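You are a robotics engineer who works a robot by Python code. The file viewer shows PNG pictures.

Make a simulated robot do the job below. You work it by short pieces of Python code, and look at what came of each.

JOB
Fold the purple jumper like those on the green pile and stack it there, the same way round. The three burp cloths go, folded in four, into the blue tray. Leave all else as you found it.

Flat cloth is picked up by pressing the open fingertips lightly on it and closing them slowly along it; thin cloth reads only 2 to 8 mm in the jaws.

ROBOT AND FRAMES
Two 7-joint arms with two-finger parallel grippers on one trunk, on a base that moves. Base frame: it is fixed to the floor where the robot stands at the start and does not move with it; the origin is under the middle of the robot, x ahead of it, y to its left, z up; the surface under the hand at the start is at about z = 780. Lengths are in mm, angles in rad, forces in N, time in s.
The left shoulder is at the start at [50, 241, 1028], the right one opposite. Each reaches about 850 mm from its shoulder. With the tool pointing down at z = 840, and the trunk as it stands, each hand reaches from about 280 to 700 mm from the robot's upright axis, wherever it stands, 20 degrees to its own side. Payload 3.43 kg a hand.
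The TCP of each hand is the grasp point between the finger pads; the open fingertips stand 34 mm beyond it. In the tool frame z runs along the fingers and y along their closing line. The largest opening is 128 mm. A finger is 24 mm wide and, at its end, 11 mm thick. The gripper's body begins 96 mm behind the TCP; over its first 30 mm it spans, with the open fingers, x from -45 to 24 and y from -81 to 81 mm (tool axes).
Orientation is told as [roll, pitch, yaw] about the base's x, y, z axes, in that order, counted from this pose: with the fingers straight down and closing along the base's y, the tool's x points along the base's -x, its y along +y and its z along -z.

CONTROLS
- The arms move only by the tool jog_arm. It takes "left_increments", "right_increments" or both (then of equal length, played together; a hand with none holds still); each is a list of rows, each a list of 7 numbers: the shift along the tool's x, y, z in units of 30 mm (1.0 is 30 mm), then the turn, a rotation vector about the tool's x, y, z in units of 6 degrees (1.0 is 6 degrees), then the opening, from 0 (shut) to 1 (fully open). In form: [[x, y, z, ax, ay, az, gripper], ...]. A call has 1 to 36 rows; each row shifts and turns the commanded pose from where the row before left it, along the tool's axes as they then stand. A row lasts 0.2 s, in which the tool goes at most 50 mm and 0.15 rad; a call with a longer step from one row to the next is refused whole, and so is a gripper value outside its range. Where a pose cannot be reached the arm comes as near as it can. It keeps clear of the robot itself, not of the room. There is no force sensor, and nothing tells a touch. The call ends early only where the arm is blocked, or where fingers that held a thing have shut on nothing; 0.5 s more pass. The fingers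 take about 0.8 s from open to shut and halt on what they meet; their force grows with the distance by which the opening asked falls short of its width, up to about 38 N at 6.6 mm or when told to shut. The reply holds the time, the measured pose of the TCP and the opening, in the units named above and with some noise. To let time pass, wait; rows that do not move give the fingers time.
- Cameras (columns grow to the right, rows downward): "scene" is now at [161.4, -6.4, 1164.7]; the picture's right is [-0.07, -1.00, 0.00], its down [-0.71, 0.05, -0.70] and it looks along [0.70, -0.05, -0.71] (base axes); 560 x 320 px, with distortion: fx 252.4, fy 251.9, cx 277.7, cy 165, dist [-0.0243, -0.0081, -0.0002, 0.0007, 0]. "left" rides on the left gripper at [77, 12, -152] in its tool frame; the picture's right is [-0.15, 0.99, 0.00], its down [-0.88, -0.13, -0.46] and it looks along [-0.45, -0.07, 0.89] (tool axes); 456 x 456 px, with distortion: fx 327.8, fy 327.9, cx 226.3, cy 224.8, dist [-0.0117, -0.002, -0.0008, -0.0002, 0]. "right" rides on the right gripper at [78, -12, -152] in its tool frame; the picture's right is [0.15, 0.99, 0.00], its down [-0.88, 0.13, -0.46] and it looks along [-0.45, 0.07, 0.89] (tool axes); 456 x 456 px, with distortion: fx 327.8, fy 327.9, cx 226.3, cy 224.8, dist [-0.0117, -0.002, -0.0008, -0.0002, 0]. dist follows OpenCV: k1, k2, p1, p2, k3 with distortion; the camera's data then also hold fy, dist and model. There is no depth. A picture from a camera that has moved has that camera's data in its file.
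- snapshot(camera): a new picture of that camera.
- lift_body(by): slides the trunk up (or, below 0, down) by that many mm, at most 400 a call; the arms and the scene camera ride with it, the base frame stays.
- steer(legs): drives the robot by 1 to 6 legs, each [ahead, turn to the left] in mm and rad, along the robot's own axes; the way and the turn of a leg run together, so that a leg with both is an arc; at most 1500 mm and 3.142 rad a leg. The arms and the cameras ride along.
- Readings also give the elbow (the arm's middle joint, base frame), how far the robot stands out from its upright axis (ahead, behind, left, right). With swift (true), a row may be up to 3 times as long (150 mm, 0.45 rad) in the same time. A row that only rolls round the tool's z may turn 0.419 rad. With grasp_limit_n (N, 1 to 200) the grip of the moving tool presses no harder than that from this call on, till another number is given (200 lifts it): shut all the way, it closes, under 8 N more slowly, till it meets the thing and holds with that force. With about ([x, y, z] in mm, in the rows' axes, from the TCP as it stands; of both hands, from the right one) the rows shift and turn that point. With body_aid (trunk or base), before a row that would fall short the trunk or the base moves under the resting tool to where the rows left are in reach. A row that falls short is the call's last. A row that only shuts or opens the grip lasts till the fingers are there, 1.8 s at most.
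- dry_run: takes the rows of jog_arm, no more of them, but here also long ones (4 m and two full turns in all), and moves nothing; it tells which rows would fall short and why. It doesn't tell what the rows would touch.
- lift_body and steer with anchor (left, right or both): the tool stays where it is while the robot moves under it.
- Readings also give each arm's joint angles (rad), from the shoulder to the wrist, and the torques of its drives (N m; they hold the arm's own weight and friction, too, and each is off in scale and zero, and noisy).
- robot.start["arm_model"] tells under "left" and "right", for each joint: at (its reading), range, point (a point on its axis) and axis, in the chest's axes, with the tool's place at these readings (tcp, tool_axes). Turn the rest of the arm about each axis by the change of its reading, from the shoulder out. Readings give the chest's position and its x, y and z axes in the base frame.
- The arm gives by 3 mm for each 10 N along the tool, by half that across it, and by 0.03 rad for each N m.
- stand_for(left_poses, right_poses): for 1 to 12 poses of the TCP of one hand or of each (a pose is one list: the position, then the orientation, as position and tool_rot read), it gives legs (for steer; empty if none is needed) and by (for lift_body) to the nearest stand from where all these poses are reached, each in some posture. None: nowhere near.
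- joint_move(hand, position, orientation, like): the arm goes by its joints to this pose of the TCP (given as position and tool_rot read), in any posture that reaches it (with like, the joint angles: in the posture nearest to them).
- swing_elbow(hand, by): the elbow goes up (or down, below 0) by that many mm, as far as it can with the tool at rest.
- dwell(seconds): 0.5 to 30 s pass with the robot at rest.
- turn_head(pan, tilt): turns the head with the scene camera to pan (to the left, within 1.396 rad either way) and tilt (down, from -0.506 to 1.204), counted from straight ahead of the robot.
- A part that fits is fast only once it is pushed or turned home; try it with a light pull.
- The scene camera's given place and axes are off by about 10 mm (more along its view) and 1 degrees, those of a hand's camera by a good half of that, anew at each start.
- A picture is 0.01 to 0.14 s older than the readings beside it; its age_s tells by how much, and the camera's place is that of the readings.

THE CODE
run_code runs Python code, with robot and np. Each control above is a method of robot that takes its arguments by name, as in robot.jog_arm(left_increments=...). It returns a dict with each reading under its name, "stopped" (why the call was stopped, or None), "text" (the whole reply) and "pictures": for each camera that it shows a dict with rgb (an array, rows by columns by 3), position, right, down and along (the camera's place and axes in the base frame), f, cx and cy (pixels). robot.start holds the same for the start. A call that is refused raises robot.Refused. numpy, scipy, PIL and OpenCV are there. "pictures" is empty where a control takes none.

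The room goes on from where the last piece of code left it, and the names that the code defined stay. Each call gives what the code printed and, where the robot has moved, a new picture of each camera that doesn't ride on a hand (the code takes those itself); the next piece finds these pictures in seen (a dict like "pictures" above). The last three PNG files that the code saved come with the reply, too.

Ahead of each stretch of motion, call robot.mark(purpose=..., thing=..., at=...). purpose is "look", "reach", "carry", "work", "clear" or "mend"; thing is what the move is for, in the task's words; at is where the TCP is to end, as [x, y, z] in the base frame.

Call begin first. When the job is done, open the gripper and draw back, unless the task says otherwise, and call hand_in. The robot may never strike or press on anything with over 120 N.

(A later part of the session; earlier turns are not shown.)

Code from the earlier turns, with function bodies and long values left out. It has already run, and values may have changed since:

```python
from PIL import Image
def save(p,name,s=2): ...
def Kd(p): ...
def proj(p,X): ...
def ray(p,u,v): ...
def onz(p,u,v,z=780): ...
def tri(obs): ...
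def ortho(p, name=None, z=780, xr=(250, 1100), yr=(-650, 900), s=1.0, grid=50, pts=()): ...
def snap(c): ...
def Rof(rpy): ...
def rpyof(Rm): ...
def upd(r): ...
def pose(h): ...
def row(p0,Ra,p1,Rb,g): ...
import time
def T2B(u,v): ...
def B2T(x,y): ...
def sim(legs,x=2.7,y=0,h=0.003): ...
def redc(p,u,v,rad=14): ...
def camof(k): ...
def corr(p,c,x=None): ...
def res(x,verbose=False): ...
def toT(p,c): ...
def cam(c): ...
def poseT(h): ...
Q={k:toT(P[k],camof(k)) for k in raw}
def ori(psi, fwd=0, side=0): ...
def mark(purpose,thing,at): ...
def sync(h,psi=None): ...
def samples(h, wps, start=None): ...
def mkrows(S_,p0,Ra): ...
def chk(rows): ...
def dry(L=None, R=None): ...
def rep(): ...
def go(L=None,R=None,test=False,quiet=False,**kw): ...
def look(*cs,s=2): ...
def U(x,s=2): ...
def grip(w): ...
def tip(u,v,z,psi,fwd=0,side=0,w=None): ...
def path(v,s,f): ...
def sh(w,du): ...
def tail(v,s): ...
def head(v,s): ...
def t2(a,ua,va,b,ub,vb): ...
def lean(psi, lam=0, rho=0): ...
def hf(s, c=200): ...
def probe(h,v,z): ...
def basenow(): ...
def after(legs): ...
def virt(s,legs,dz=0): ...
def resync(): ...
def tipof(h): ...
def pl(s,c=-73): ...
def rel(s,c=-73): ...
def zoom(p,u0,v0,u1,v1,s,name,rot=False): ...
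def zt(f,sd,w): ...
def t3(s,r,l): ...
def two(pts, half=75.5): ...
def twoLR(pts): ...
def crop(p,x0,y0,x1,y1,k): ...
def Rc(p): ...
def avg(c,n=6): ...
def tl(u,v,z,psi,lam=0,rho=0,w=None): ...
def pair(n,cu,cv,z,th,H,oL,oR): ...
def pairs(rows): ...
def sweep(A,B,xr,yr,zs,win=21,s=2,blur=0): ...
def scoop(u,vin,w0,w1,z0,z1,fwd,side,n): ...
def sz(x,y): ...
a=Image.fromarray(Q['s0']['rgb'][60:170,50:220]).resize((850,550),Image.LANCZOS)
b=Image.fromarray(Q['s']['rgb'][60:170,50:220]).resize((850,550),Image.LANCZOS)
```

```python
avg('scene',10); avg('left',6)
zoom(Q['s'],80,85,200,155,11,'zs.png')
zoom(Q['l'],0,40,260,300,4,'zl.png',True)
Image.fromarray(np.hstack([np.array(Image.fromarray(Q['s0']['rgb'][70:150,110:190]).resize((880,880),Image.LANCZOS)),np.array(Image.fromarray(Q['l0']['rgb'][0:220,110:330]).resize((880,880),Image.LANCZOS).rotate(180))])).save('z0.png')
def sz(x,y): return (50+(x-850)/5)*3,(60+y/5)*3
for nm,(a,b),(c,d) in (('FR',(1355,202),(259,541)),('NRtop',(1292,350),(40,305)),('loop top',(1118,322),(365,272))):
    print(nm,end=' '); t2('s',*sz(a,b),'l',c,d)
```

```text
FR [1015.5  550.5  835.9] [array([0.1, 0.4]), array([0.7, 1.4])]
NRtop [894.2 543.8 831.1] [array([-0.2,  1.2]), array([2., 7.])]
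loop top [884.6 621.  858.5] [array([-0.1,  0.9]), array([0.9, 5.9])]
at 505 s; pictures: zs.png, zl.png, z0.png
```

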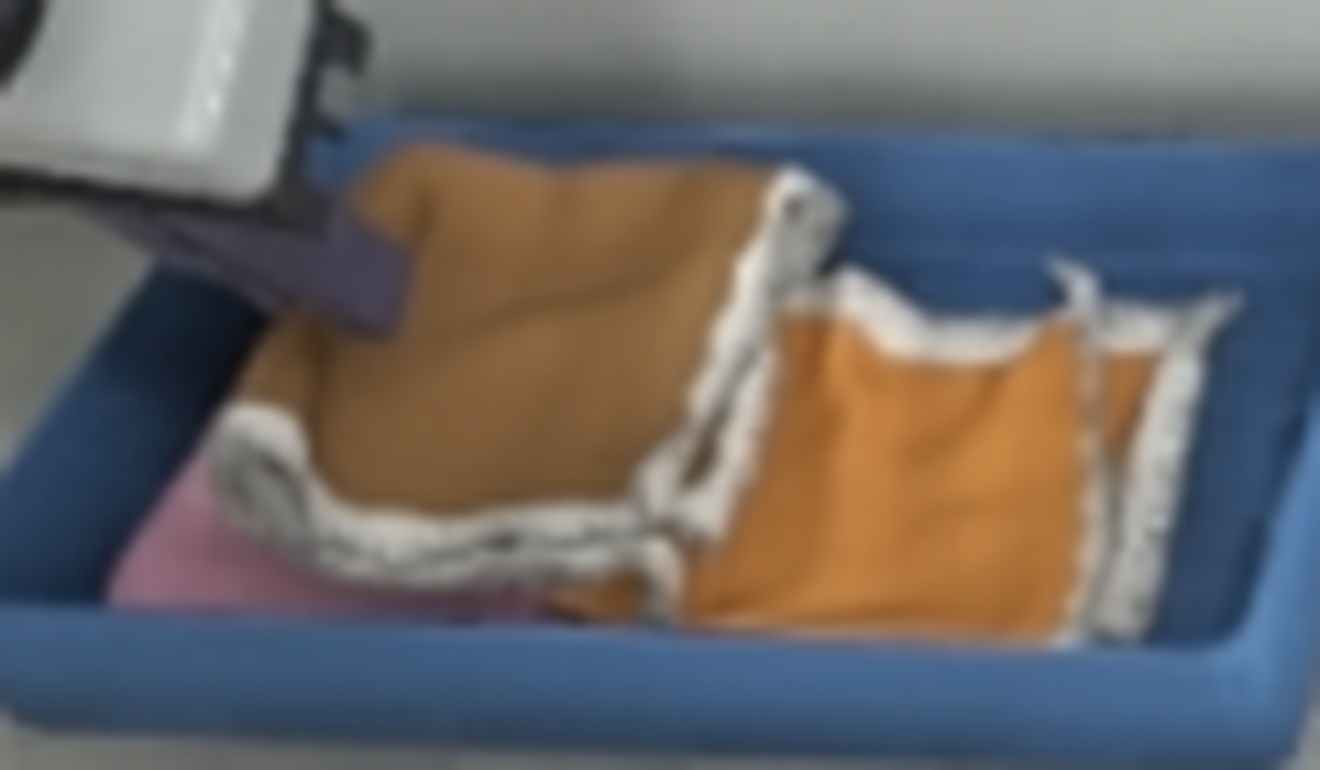

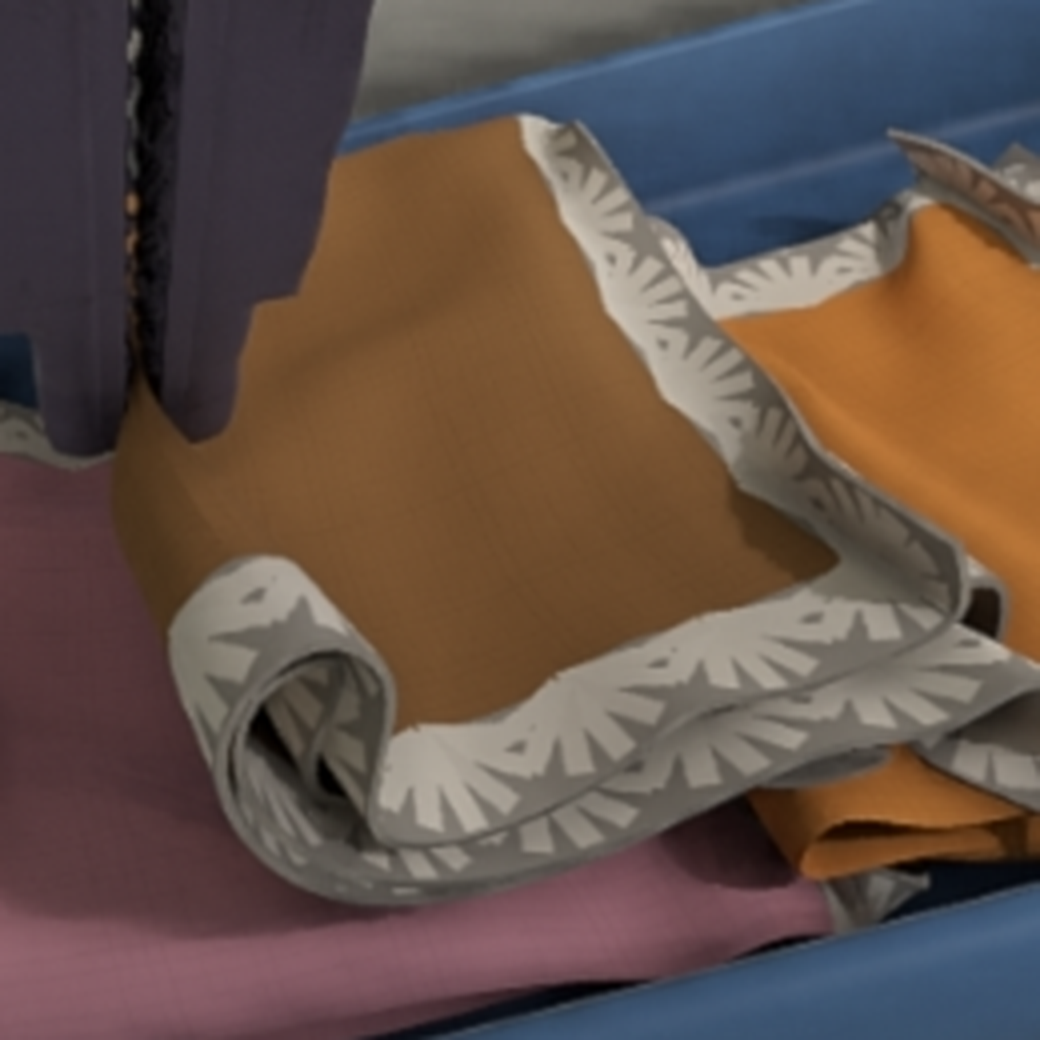

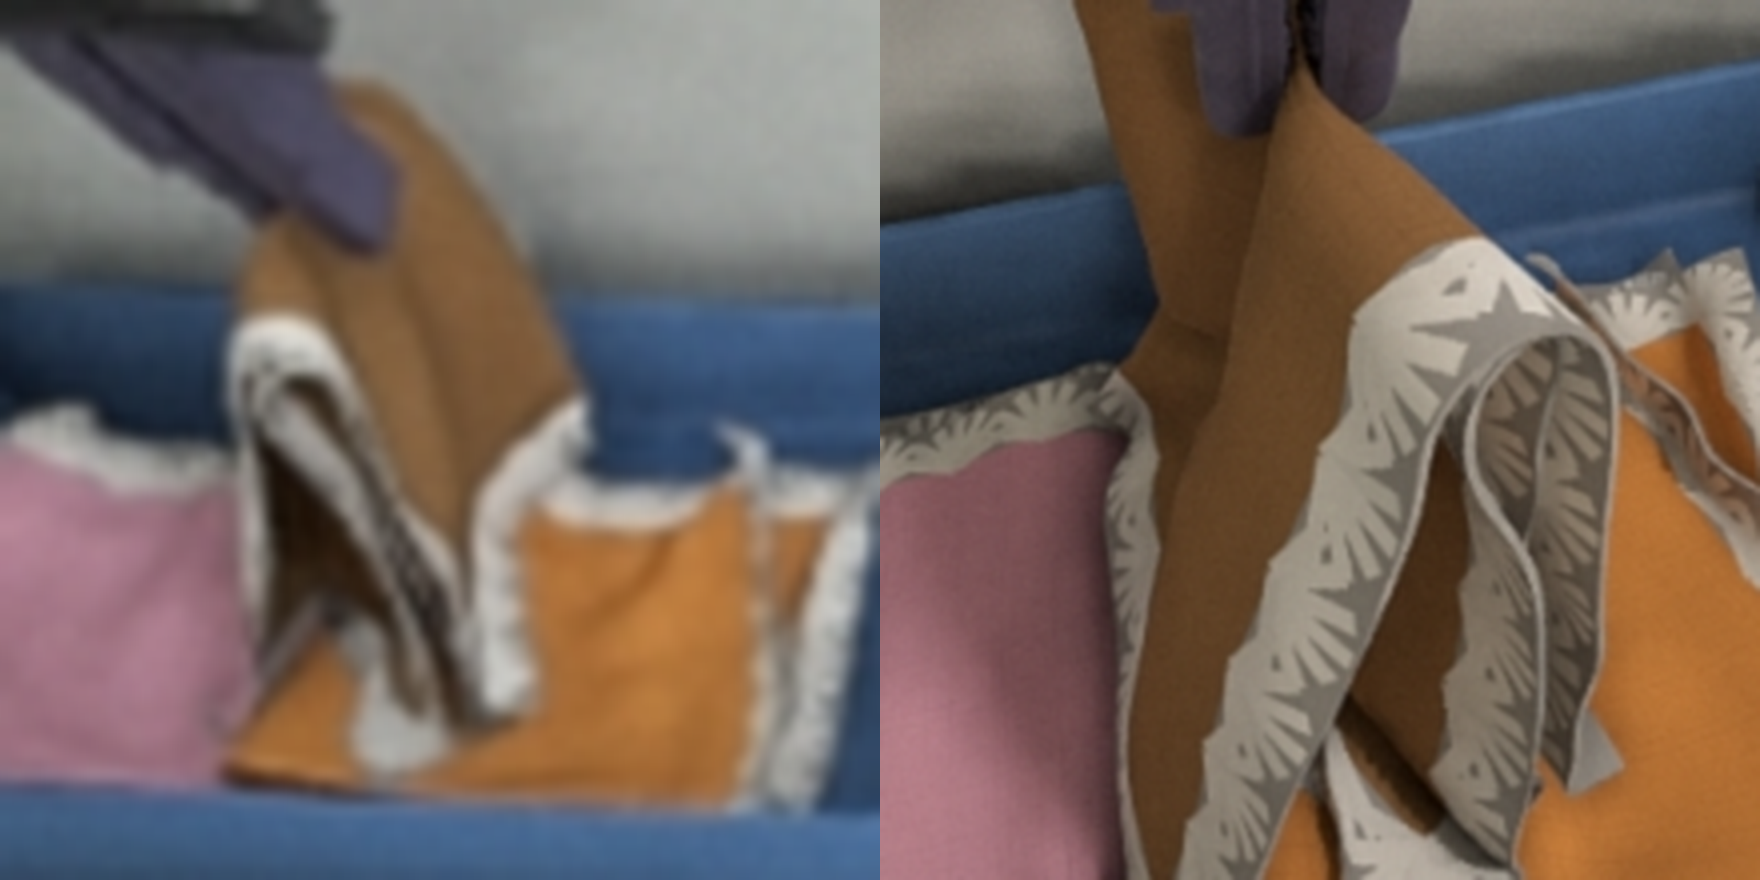

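```python
mark('mend','brown burp cloth',(960,505,960))
go(L=[(2,tip(956,605,885,0,30,8)),(3,tip(959,565,948,0,30,6)),(3,tip(960,505,960,0,30,3))])
avg('scene',10); avg('left',4); avg('right',6)
save(Q['l'],'left.png',2)
zoom(Q['s'],105,50,215,160,9,'zs.png')
save(Q['r'],'right.png',2)
```

```text
left [943.5 502.5 990.9] err [ 0.5 -1.   1.5] [ 0.  -0.   0.2] w 3.2 q [1.621, 0.855, -1.6, 1.326, -1.841, 1.147, -2.618] tq [14.67, 1.62, 7.92, -0.83] elb [ 549.  609. 1190.]
right [727.8 -81.3 932.6] err [-0.1  0.1  1.3] [-0.2 -0.1 -0.1] w 29.5 q [1.468, 1.18, -1.55, 2.033, -1.574, 1.122, -2.267] tq [10.77, 3.21, 6.29, -0.46] elb [ 467. -372. 1166.]
chest [ 280.7  148.1 1179.7] t 507.1
at 510 s; pictures: scene, left.png, zs.png, right.png
```

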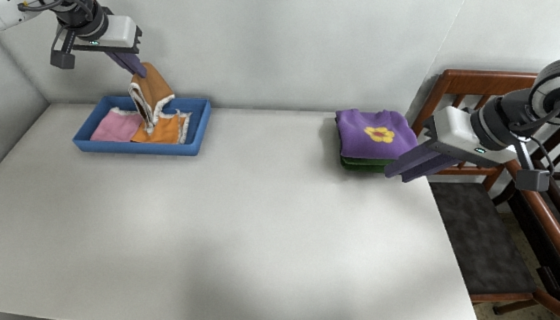

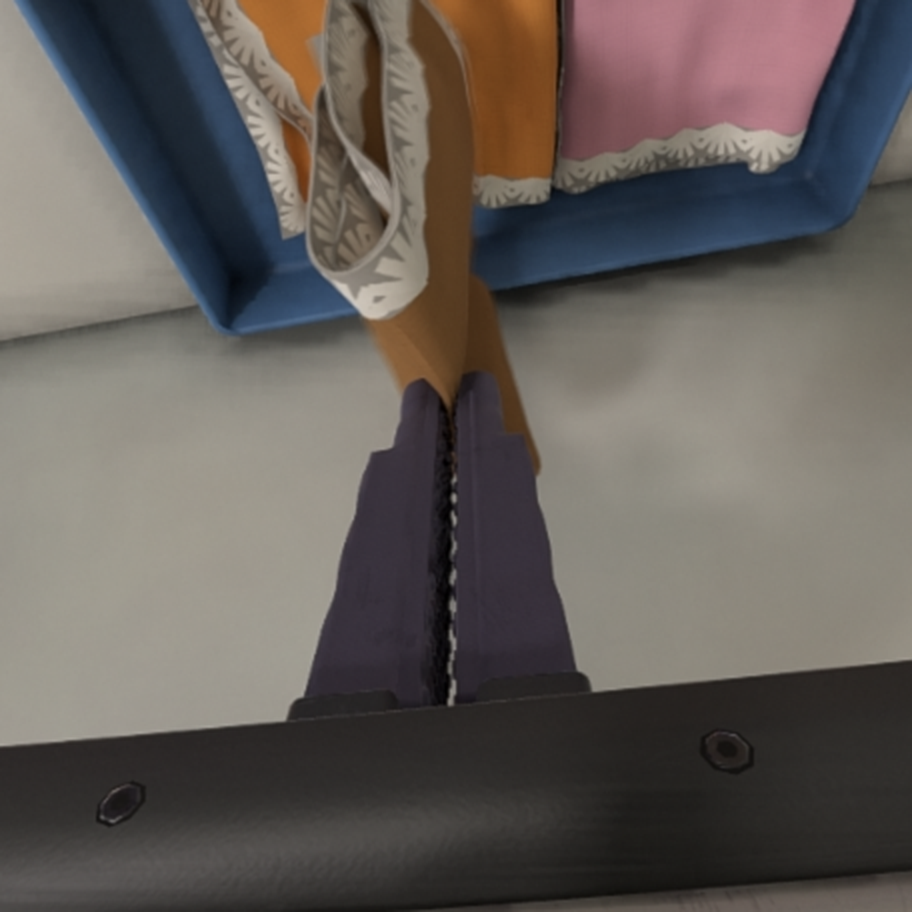

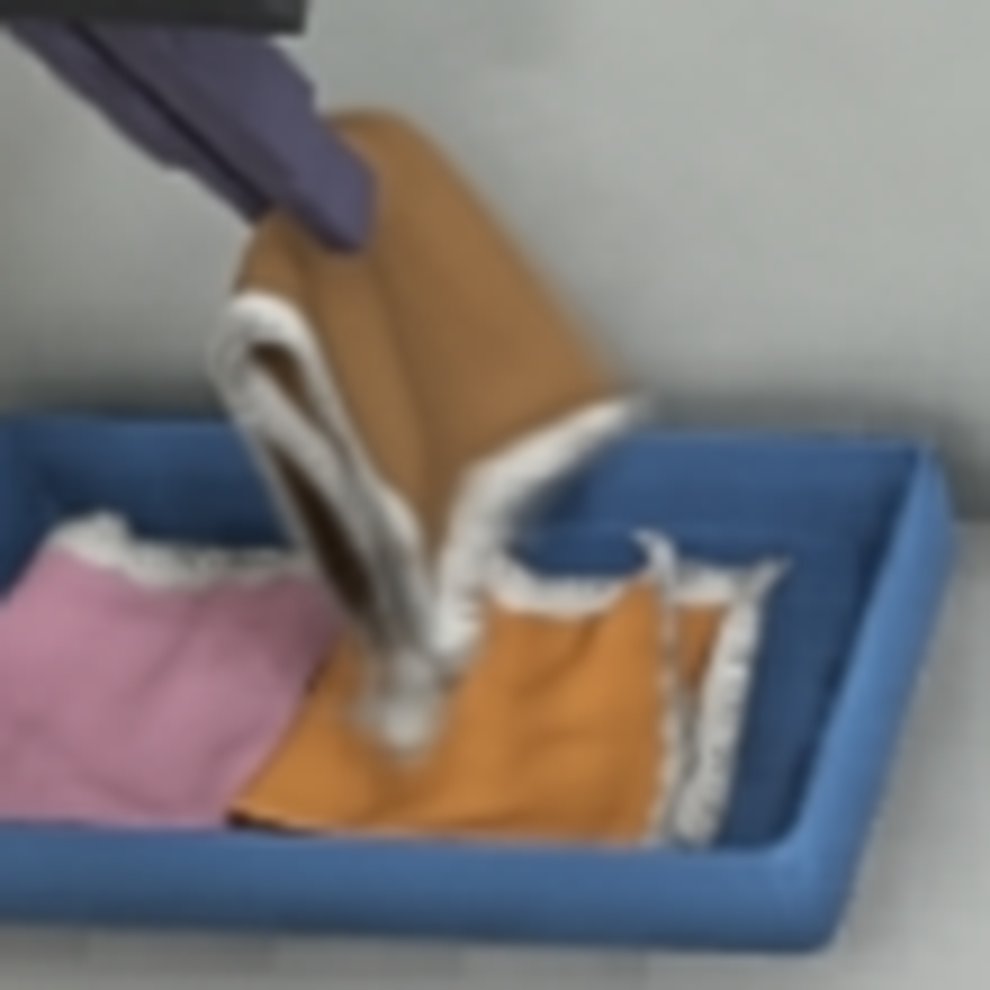

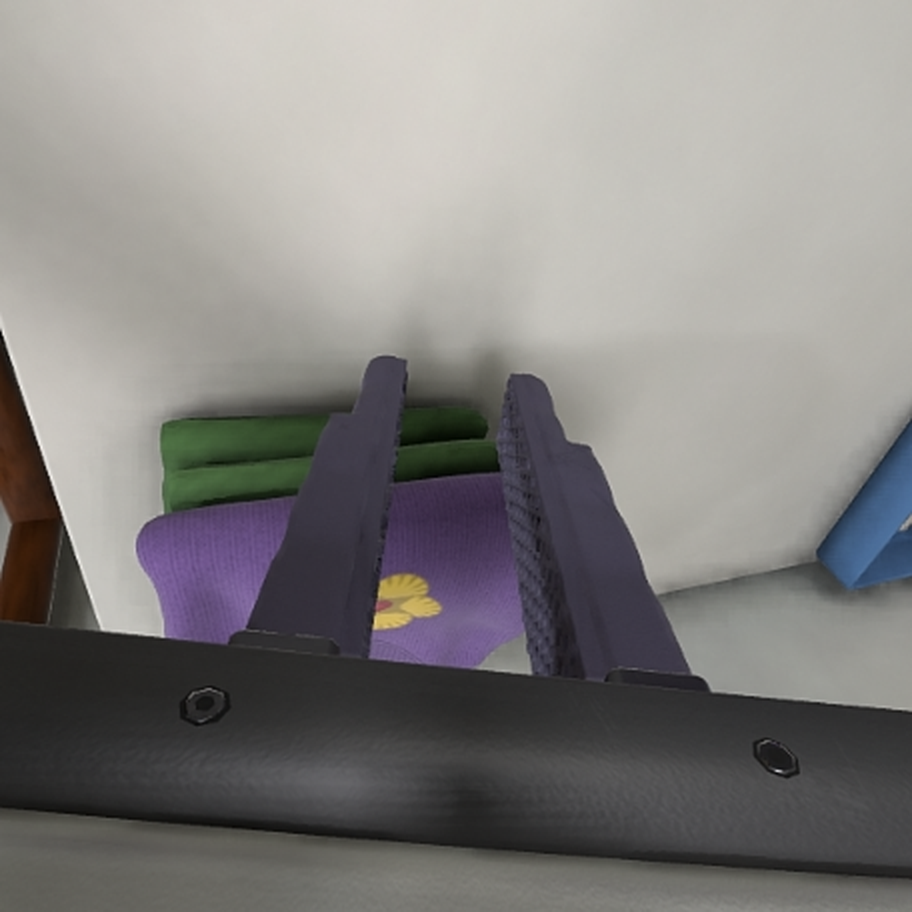

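```python
time.sleep(1.5)
avg('scene',6); avg('left',3)
zoom(Q['s'],115,55,195,145,11,'zs.png')
zoom(Q['l'],120,0,300,180,5,'zl.png',True)
```

```text
at 510 s; pictures: zs.png, zl.png
```

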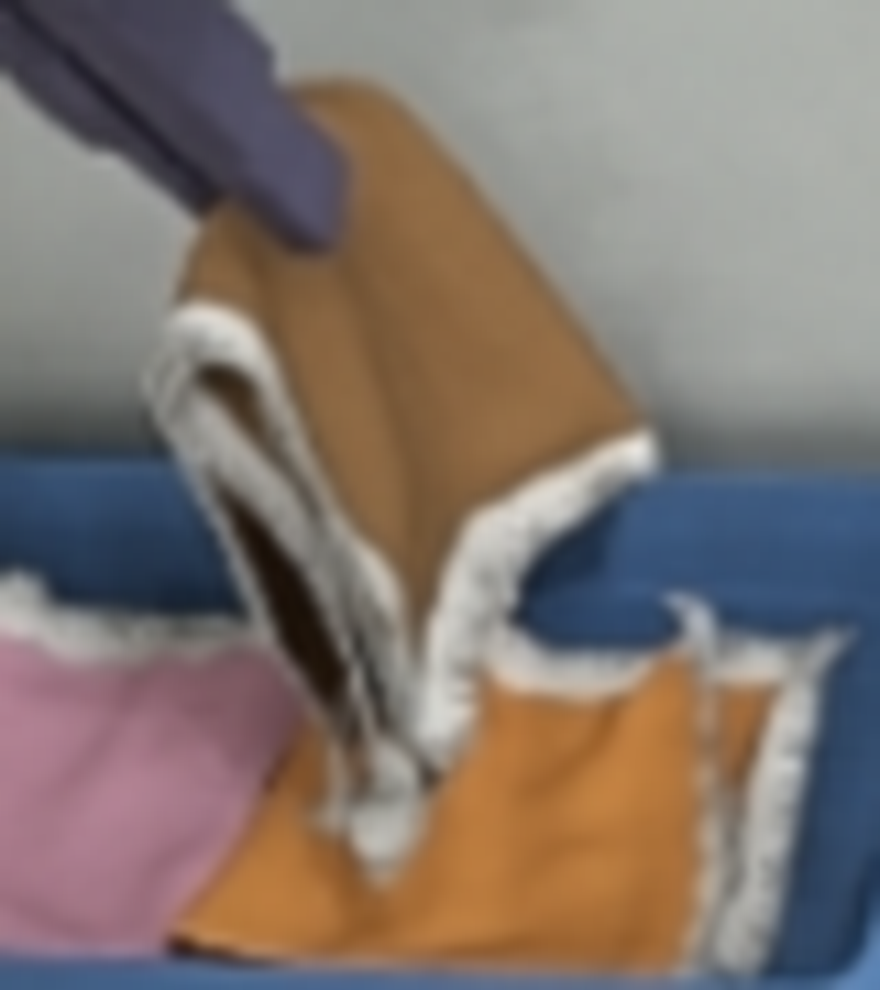

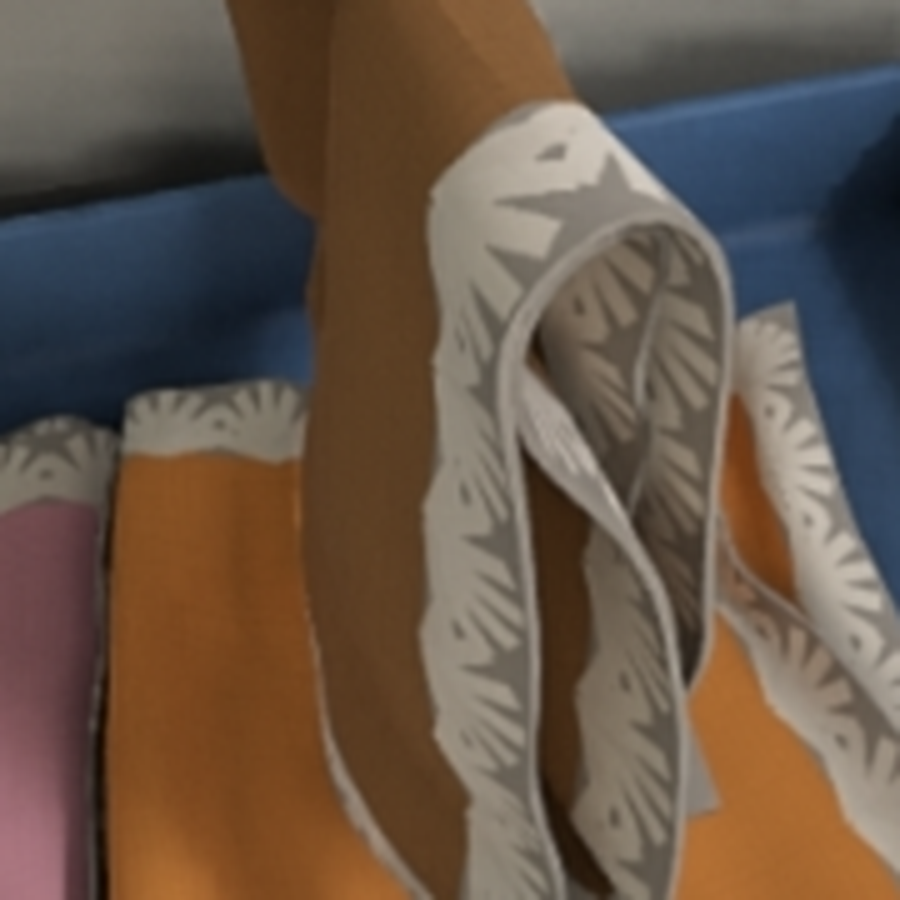

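```python
mark('carry','brown burp cloth',(951,654,812))
go(L=[(3,tip(963,514,924,0,30,4)),(2,tip(963,547,912,0,30,5)),(2,tip(961,582,894,0,30,7)),(2,tip(957,613,870,0,30,8)),(2,tip(953,636,843,0,30,9))])
avg('scene',8); avg('left',4)
zoom(Q['s'],80,85,200,155,11,'zs.png')
zoom(Q['l'],0,20,320,300,3,'zl.png',True)
```

```text
left [935.6 631.3 874. ] err [-0.4 -0.1  1.9] [-0.  -0.2 -0. ] w 3.2 q [1.398, 0.944, -1.639, 1.108, -1.862, 0.855, -2.878] tq [14.73, 3.48, 6.32, -0.85] elb [ 526.  628. 1144.]
right [727.8 -81.5 932.5] err [-0.1 -0.1  1.2] [-0.2 -0.1 -0.1] w 29.5 q [1.468, 1.18, -1.55, 2.033, -1.574, 1.122, -2.267] tq [10.84, 2.66, 6.39, -0.4] elb [ 467. -372. 1166.]
chest [ 280.6  147.9 1179.7] t 512.6
at 513 s; pictures: scene, zs.png, zl.png
```

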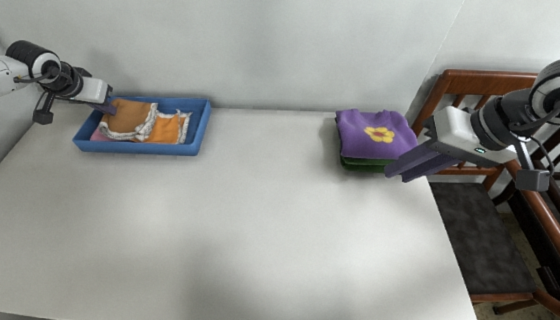

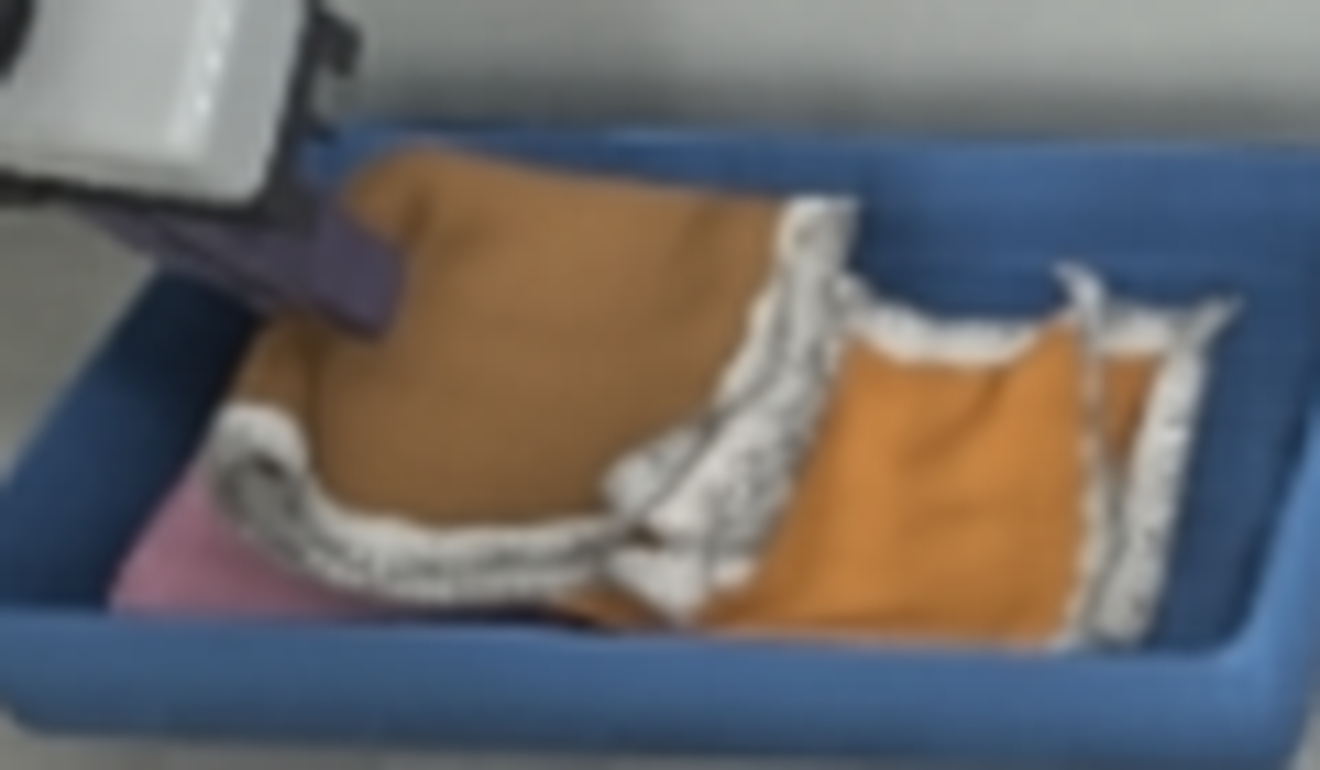

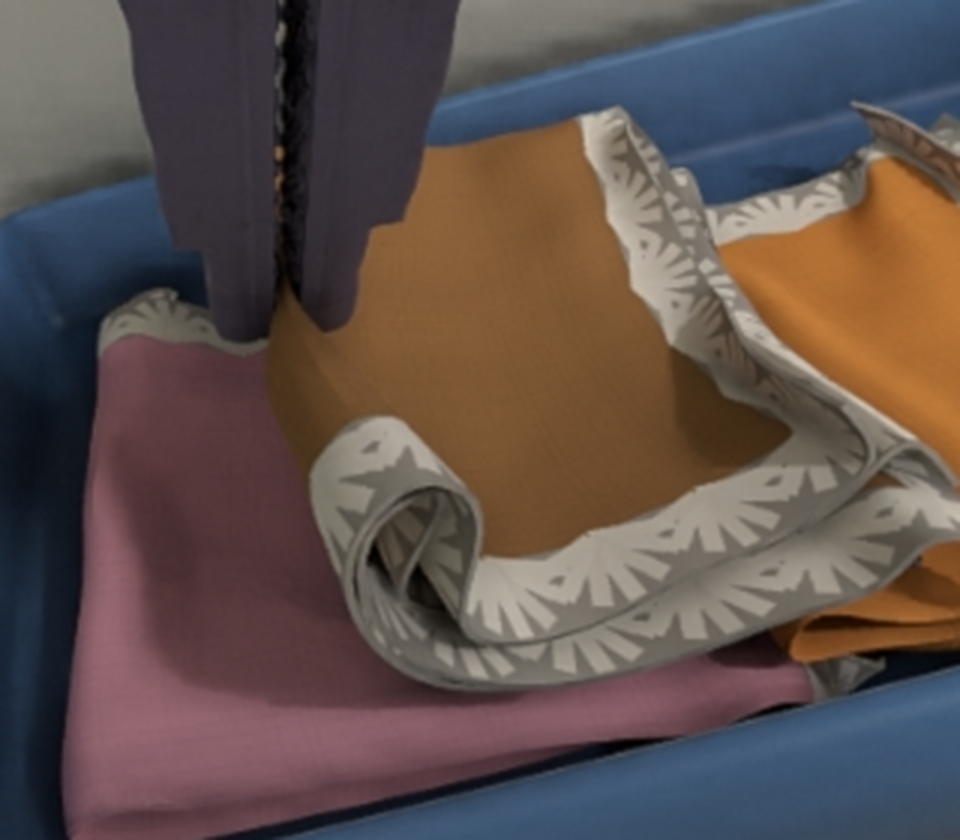

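```python
go(L=[(2,tip(951,653,824,0,30,10)),(3,tip(950,662,805,0,30,10))],quiet=True)
mark('clear','brown burp cloth',(935,645,865))
go(L=[(2,tip(950,664,805,0,30,10,18)),(2,tip(950,669,814,0,30,11,20)),(2,tip(947,667,842,0,30,11,20)),(2,tip(930,640,872,0,30,10,14))])
avg('scene',8); avg('left',4)
zoom(Q['s'],70,85,200,155,10,'zs.png')
save(Q['l'],'left.png',2)
ortho(Q['l'],'ol.png',z=805,xr=(840,1060),yr=(460,730),s=4,grid=20)
```

```text
left [912.7 634.4 903. ] err [-0.3 -0.5  2. ] [ 0.3 -0.2 -0. ] w 14.2 q [1.477, 1.044, -1.674, 1.278, -1.906, 0.922, -2.81] tq [12.82, 1.63, 7.05, -0.99] elb [ 503.  648. 1161.]
right [727.9 -81.3 932.5] err [-0.1  0.   1.2] [-0.2 -0.1 -0.1] w 29.5 q [1.468, 1.18, -1.55, 2.033, -1.574, 1.124, -2.267] tq [10.86, 3.0, 6.33, -0.46] elb [ 467. -372. 1166.]
chest [ 280.8  148.1 1179.2] t 516.8
at 517 s; pictures: scene, zs.png, left.png, ol.png
```

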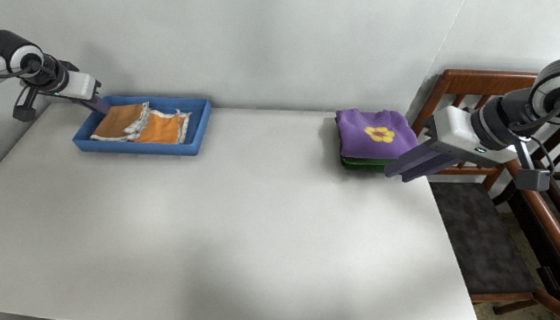

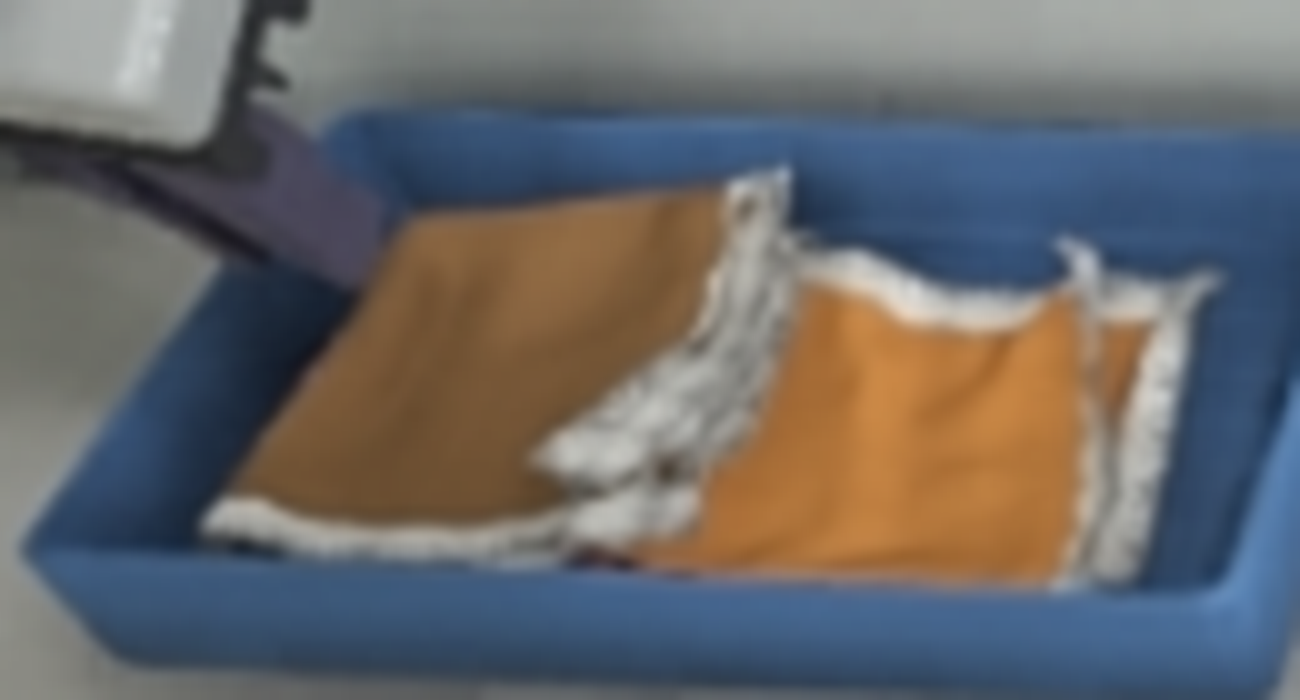

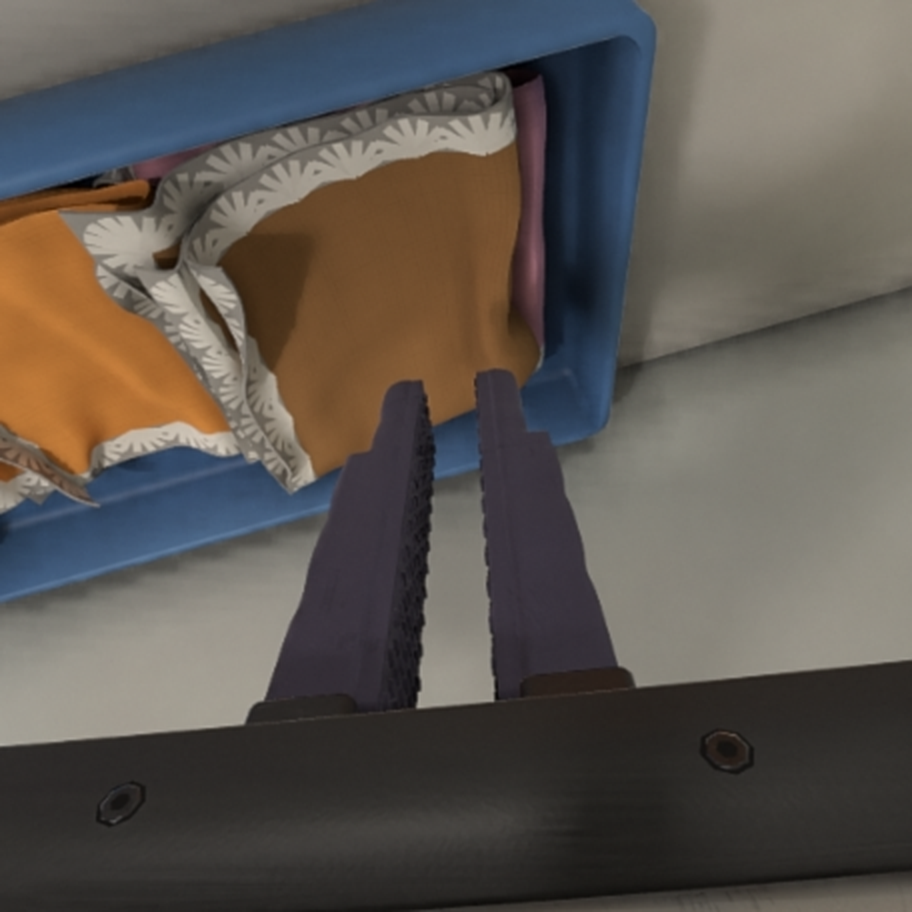

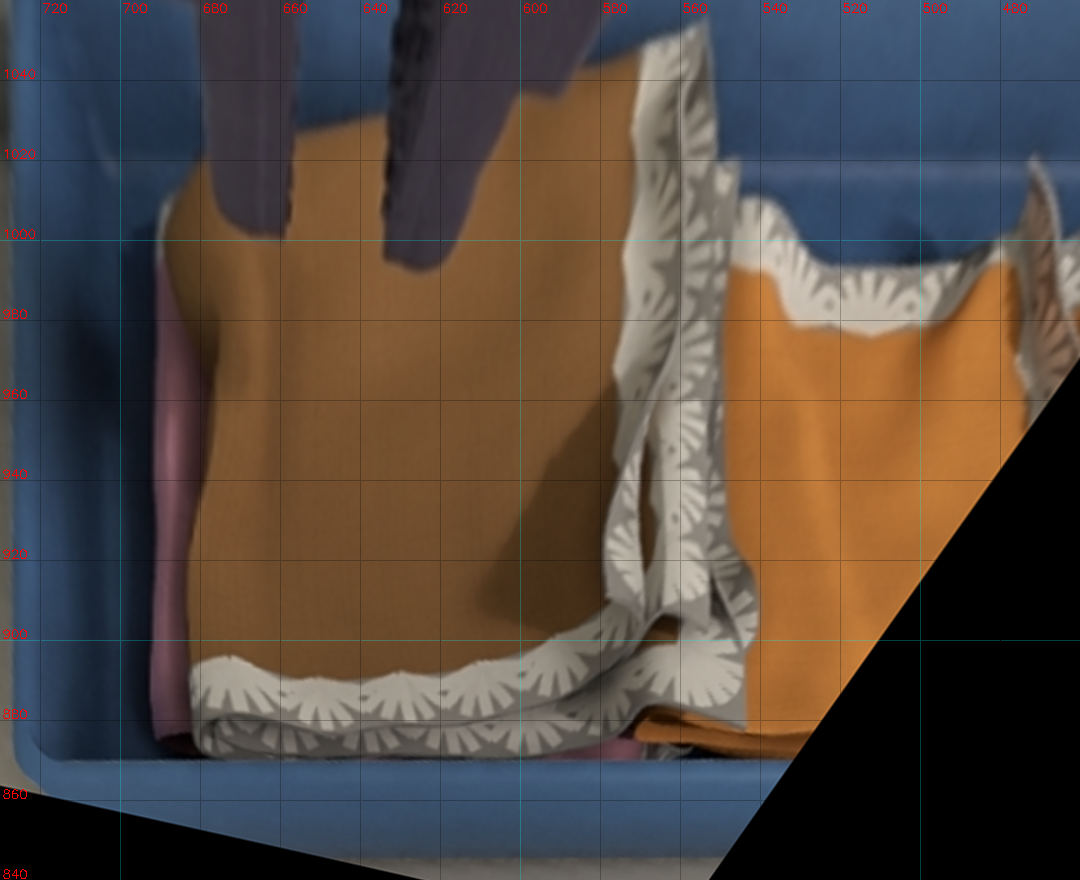

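```python
def sz(x,y): return (70+x/10)*3,(85+y/10)*3
for nm,(a,b),(c,d) in (('top corner',(530,460),(218,267)),('inner top corner',(625,478),(135,272)),('inner bot',(695,535),(58,212)),('FR top',(728,182),(314,479)),('FR2',(788,168),(291,493)),('FL',(408,218),(540,362)),('NL',(203,520),(513,100)),('orange top corner',(1058,240),(100,505))):
    print(nm,end=' '); t2('s',*sz(a,b),'l',c,d)
zoom(Q['l'],10,70,190,260,5,'zl.png',True)
for ps_,sd_ in ((10,-3),(15,-4),(20,-4)):
    print(ps_,sd_,end=' ')
    dry(L=[tip(915,625,835,ps_,27,sd_),tip(918,620,795,ps_,27,sd_),tip(926,590,797,ps_,27,sd_),tip(926,590,850,ps_,27,sd_),tip(990,515,840,0,32,-3),tip(995,515,794,0,32,-3),tip(995,485,795,0,32,-3)])
```

```text
top corner [891.4 584.8 832.1] [array([-0.1,  0.3]), array([0.3, 1.6])]
inner top corner [890.5 560.8 826.6] [array([-0.1,  0.6]), array([0.6, 2.7])]
inner bot [879.4 544.5 812.2] [array([-0.5,  1.8]), array([2.1, 9.3])]
FR top [1010.7  576.6  830.4] [array([0. , 0.1]), array([0.1, 0.2])]
FR2 [1020.9  563.1  827.7] [array([0. , 0.1]), array([0.2, 0.4])]
FL [1015.3  691.2  803.2] [array([0.3, 1.5]), array([1.6, 4.6])]
NL [875.1 677.6 819.3] [array([-0.5,  0.9]), array([-0.8,  5.3])]
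orange top corner [1007.8  480.8  814.6] [array([0. , 0.1]), array([0.1, 0.2])]
10 -3 every row is in reach
15 -4 every row is in reach
20 -4 every row is in reach
at 517 s; pictures: scene, zl.png
```

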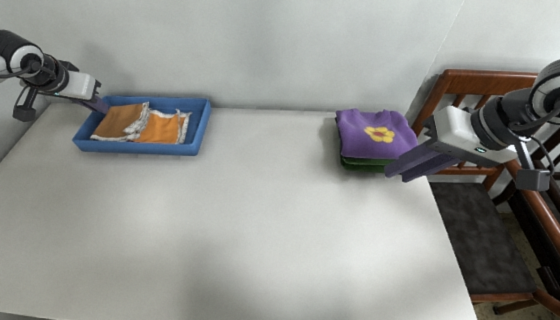

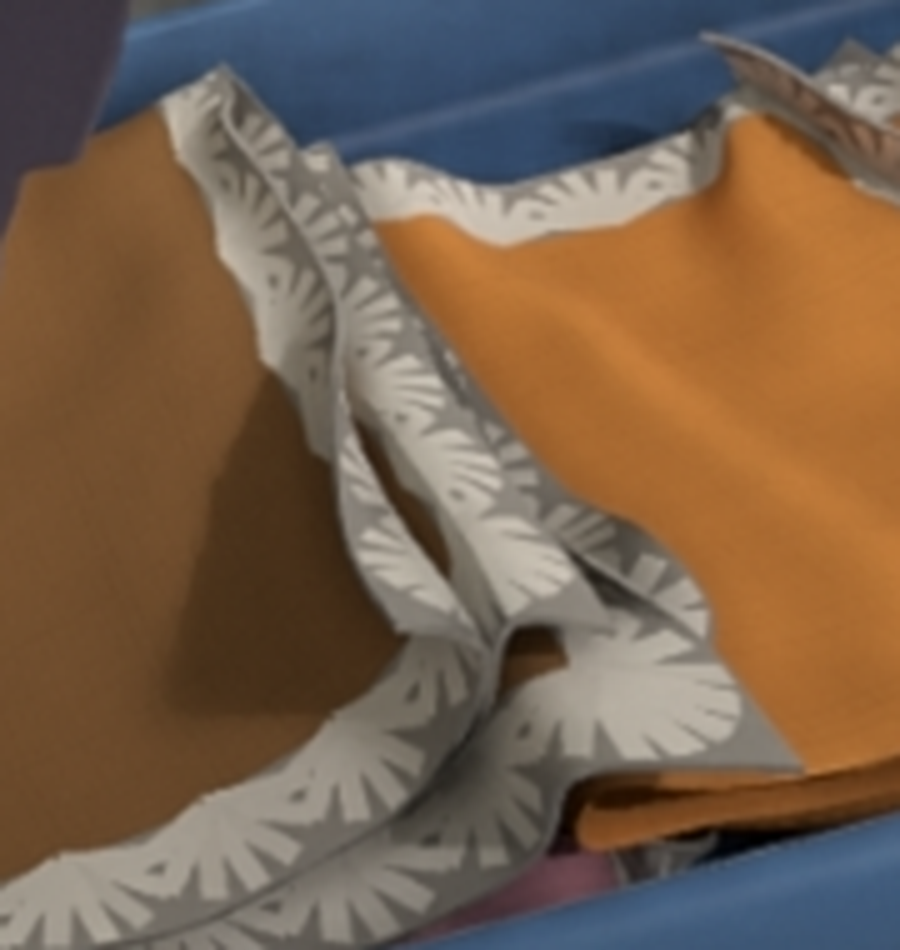

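```python
def ironp(P,psi,w,z,fwd,side):
    d=np.array([np.sin(np.radians(psi)),-np.cos(np.radians(psi))]); c=np.array(P)+d*w/2
    return tip(c[0],c[1],z,psi,fwd,side,w)
Lw=[(4,ironp((910,624),10,12,838,27,-5)),(3,ironp((909,623),10,12,794.6,27,-6)),(7,ironp((909,623),10,76,798,27,-6)),(1,ironp((909,623),10,76,798,27,-6)),(3,ironp((911,622),10,76,850,27,-6)),(3,tip(950,545,868,4,30,-4,36))]
go(L=Lw,test=True)
```

```text
rows 21 {'left': (np.float64(24.3), np.float64(0.141))}
every row is in reach
at 517 s; pictures: scene
```

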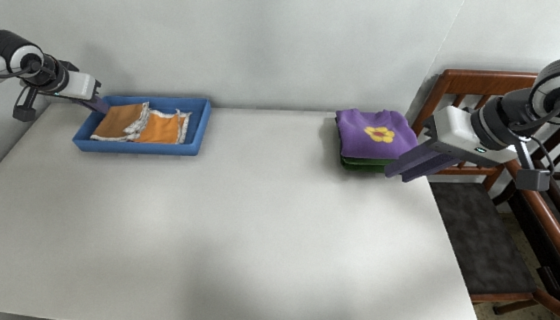

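```python
mark('work','brown burp cloth',(916,586,798))
go(L=Lw)
avg('scene',8); avg('left',4)
zoom(Q['s'],70,85,200,155,10,'zs.png')
save(Q['l'],'left.png',2)
```

```text
left [932.8 545.5 899.6] err [-0.2 -1.5  2.2] [0.1 0.  0.2] w 36.2 q [1.456, 0.946, -1.632, 1.248, -1.71, 0.888, -2.691] tq [13.93, 2.67, 7.5, -0.79] elb [ 527.  629. 1154.]
right [727.7 -81.3 932.7] err [-0.2  0.1  1.4] [-0.2 -0.2 -0.1] w 29.5 q [1.47, 1.18, -1.548, 2.033, -1.573, 1.126, -2.265] tq [10.47, 2.89, 6.34, -0.53] elb [ 467. -372. 1165.]
chest [ 280.5  148.1 1178.2] t 521.5
at 521 s; pictures: scene, zs.png, left.png
```

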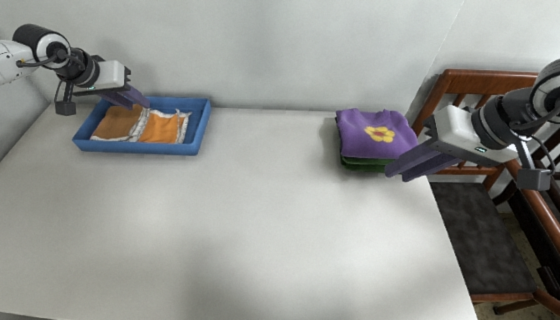

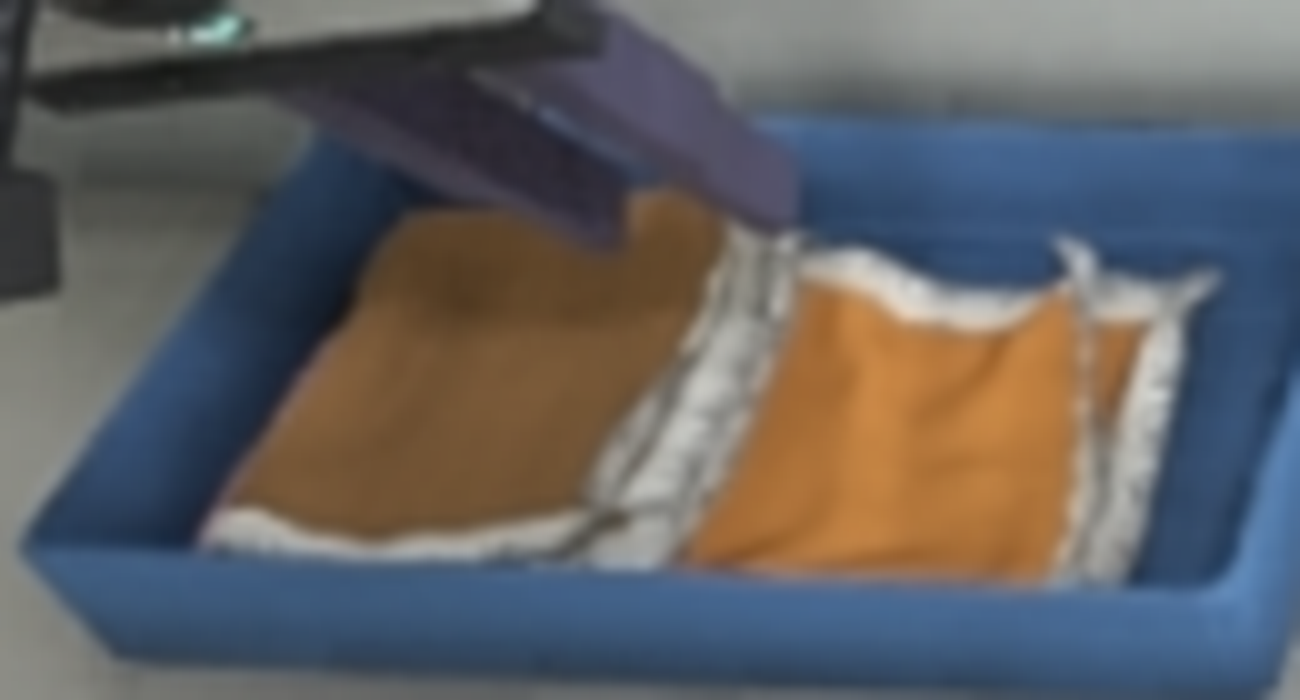

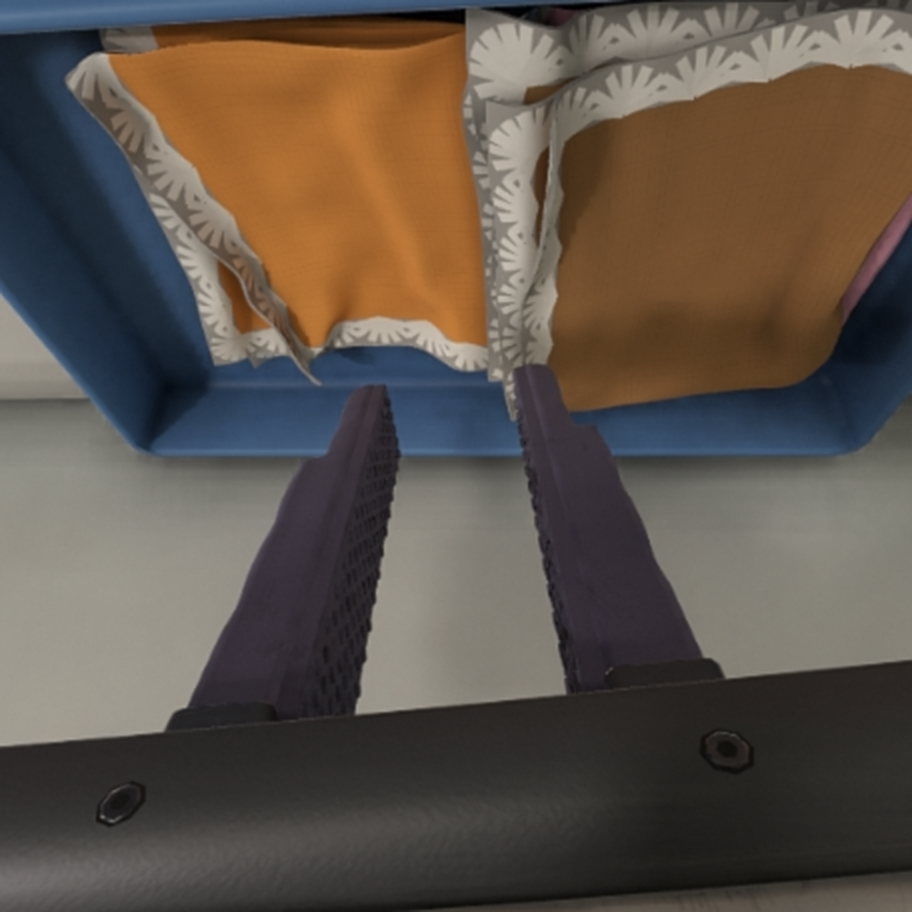

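```python
mark('work','orange burp cloth',(990,480,795))
Lw=[(4,ironp((988,516),0,12,838,32,-3)),(3,ironp((991,514),0,12,793.2,32,-3)),(7,ironp((991,514),0,66,794.6,32,-3)),(1,ironp((991,514),0,66,794.6,32,-3)),(2,ironp((989,514),0,66,832,32,-3))]
go(L=Lw,quiet=True)
mark('clear','burp cloths in the blue tray',(900,520,920))
go(L=[(4,tip(915,510,915,0,26,-1,90))])
avg('scene',8); avg('left',4)
zoom(Q['s'],70,85,210,160,10,'zs.png')
save(Q['l'],'left.png',2)
ortho(Q['l'],'ol.png',z=803,xr=(840,1060),yr=(380,730),s=3.6,grid=20)
```

```text
left [900.5 509.3 947.2] err [ 0.4 -1.2  1.6] [ 0.3 -0.   0.1] w 90.2 q [1.571, 0.972, -1.63, 1.456, -1.784, 1.108, -2.592] tq [13.12, 1.14, 7.77, -1.33] elb [ 523.  633. 1177.]
right [727.9 -81.4 932.4] err [-0.  -0.1  1.1] [-0.2 -0.1 -0.1] w 29.5 q [1.47, 1.18, -1.548, 2.033, -1.573, 1.126, -2.267] tq [11.07, 2.79, 6.35, -0.23] elb [ 467. -372. 1165.]
chest [ 280.8  148.  1178.2] t 526.6
at 527 s; pictures: scene, zs.png, left.png, ol.png
```

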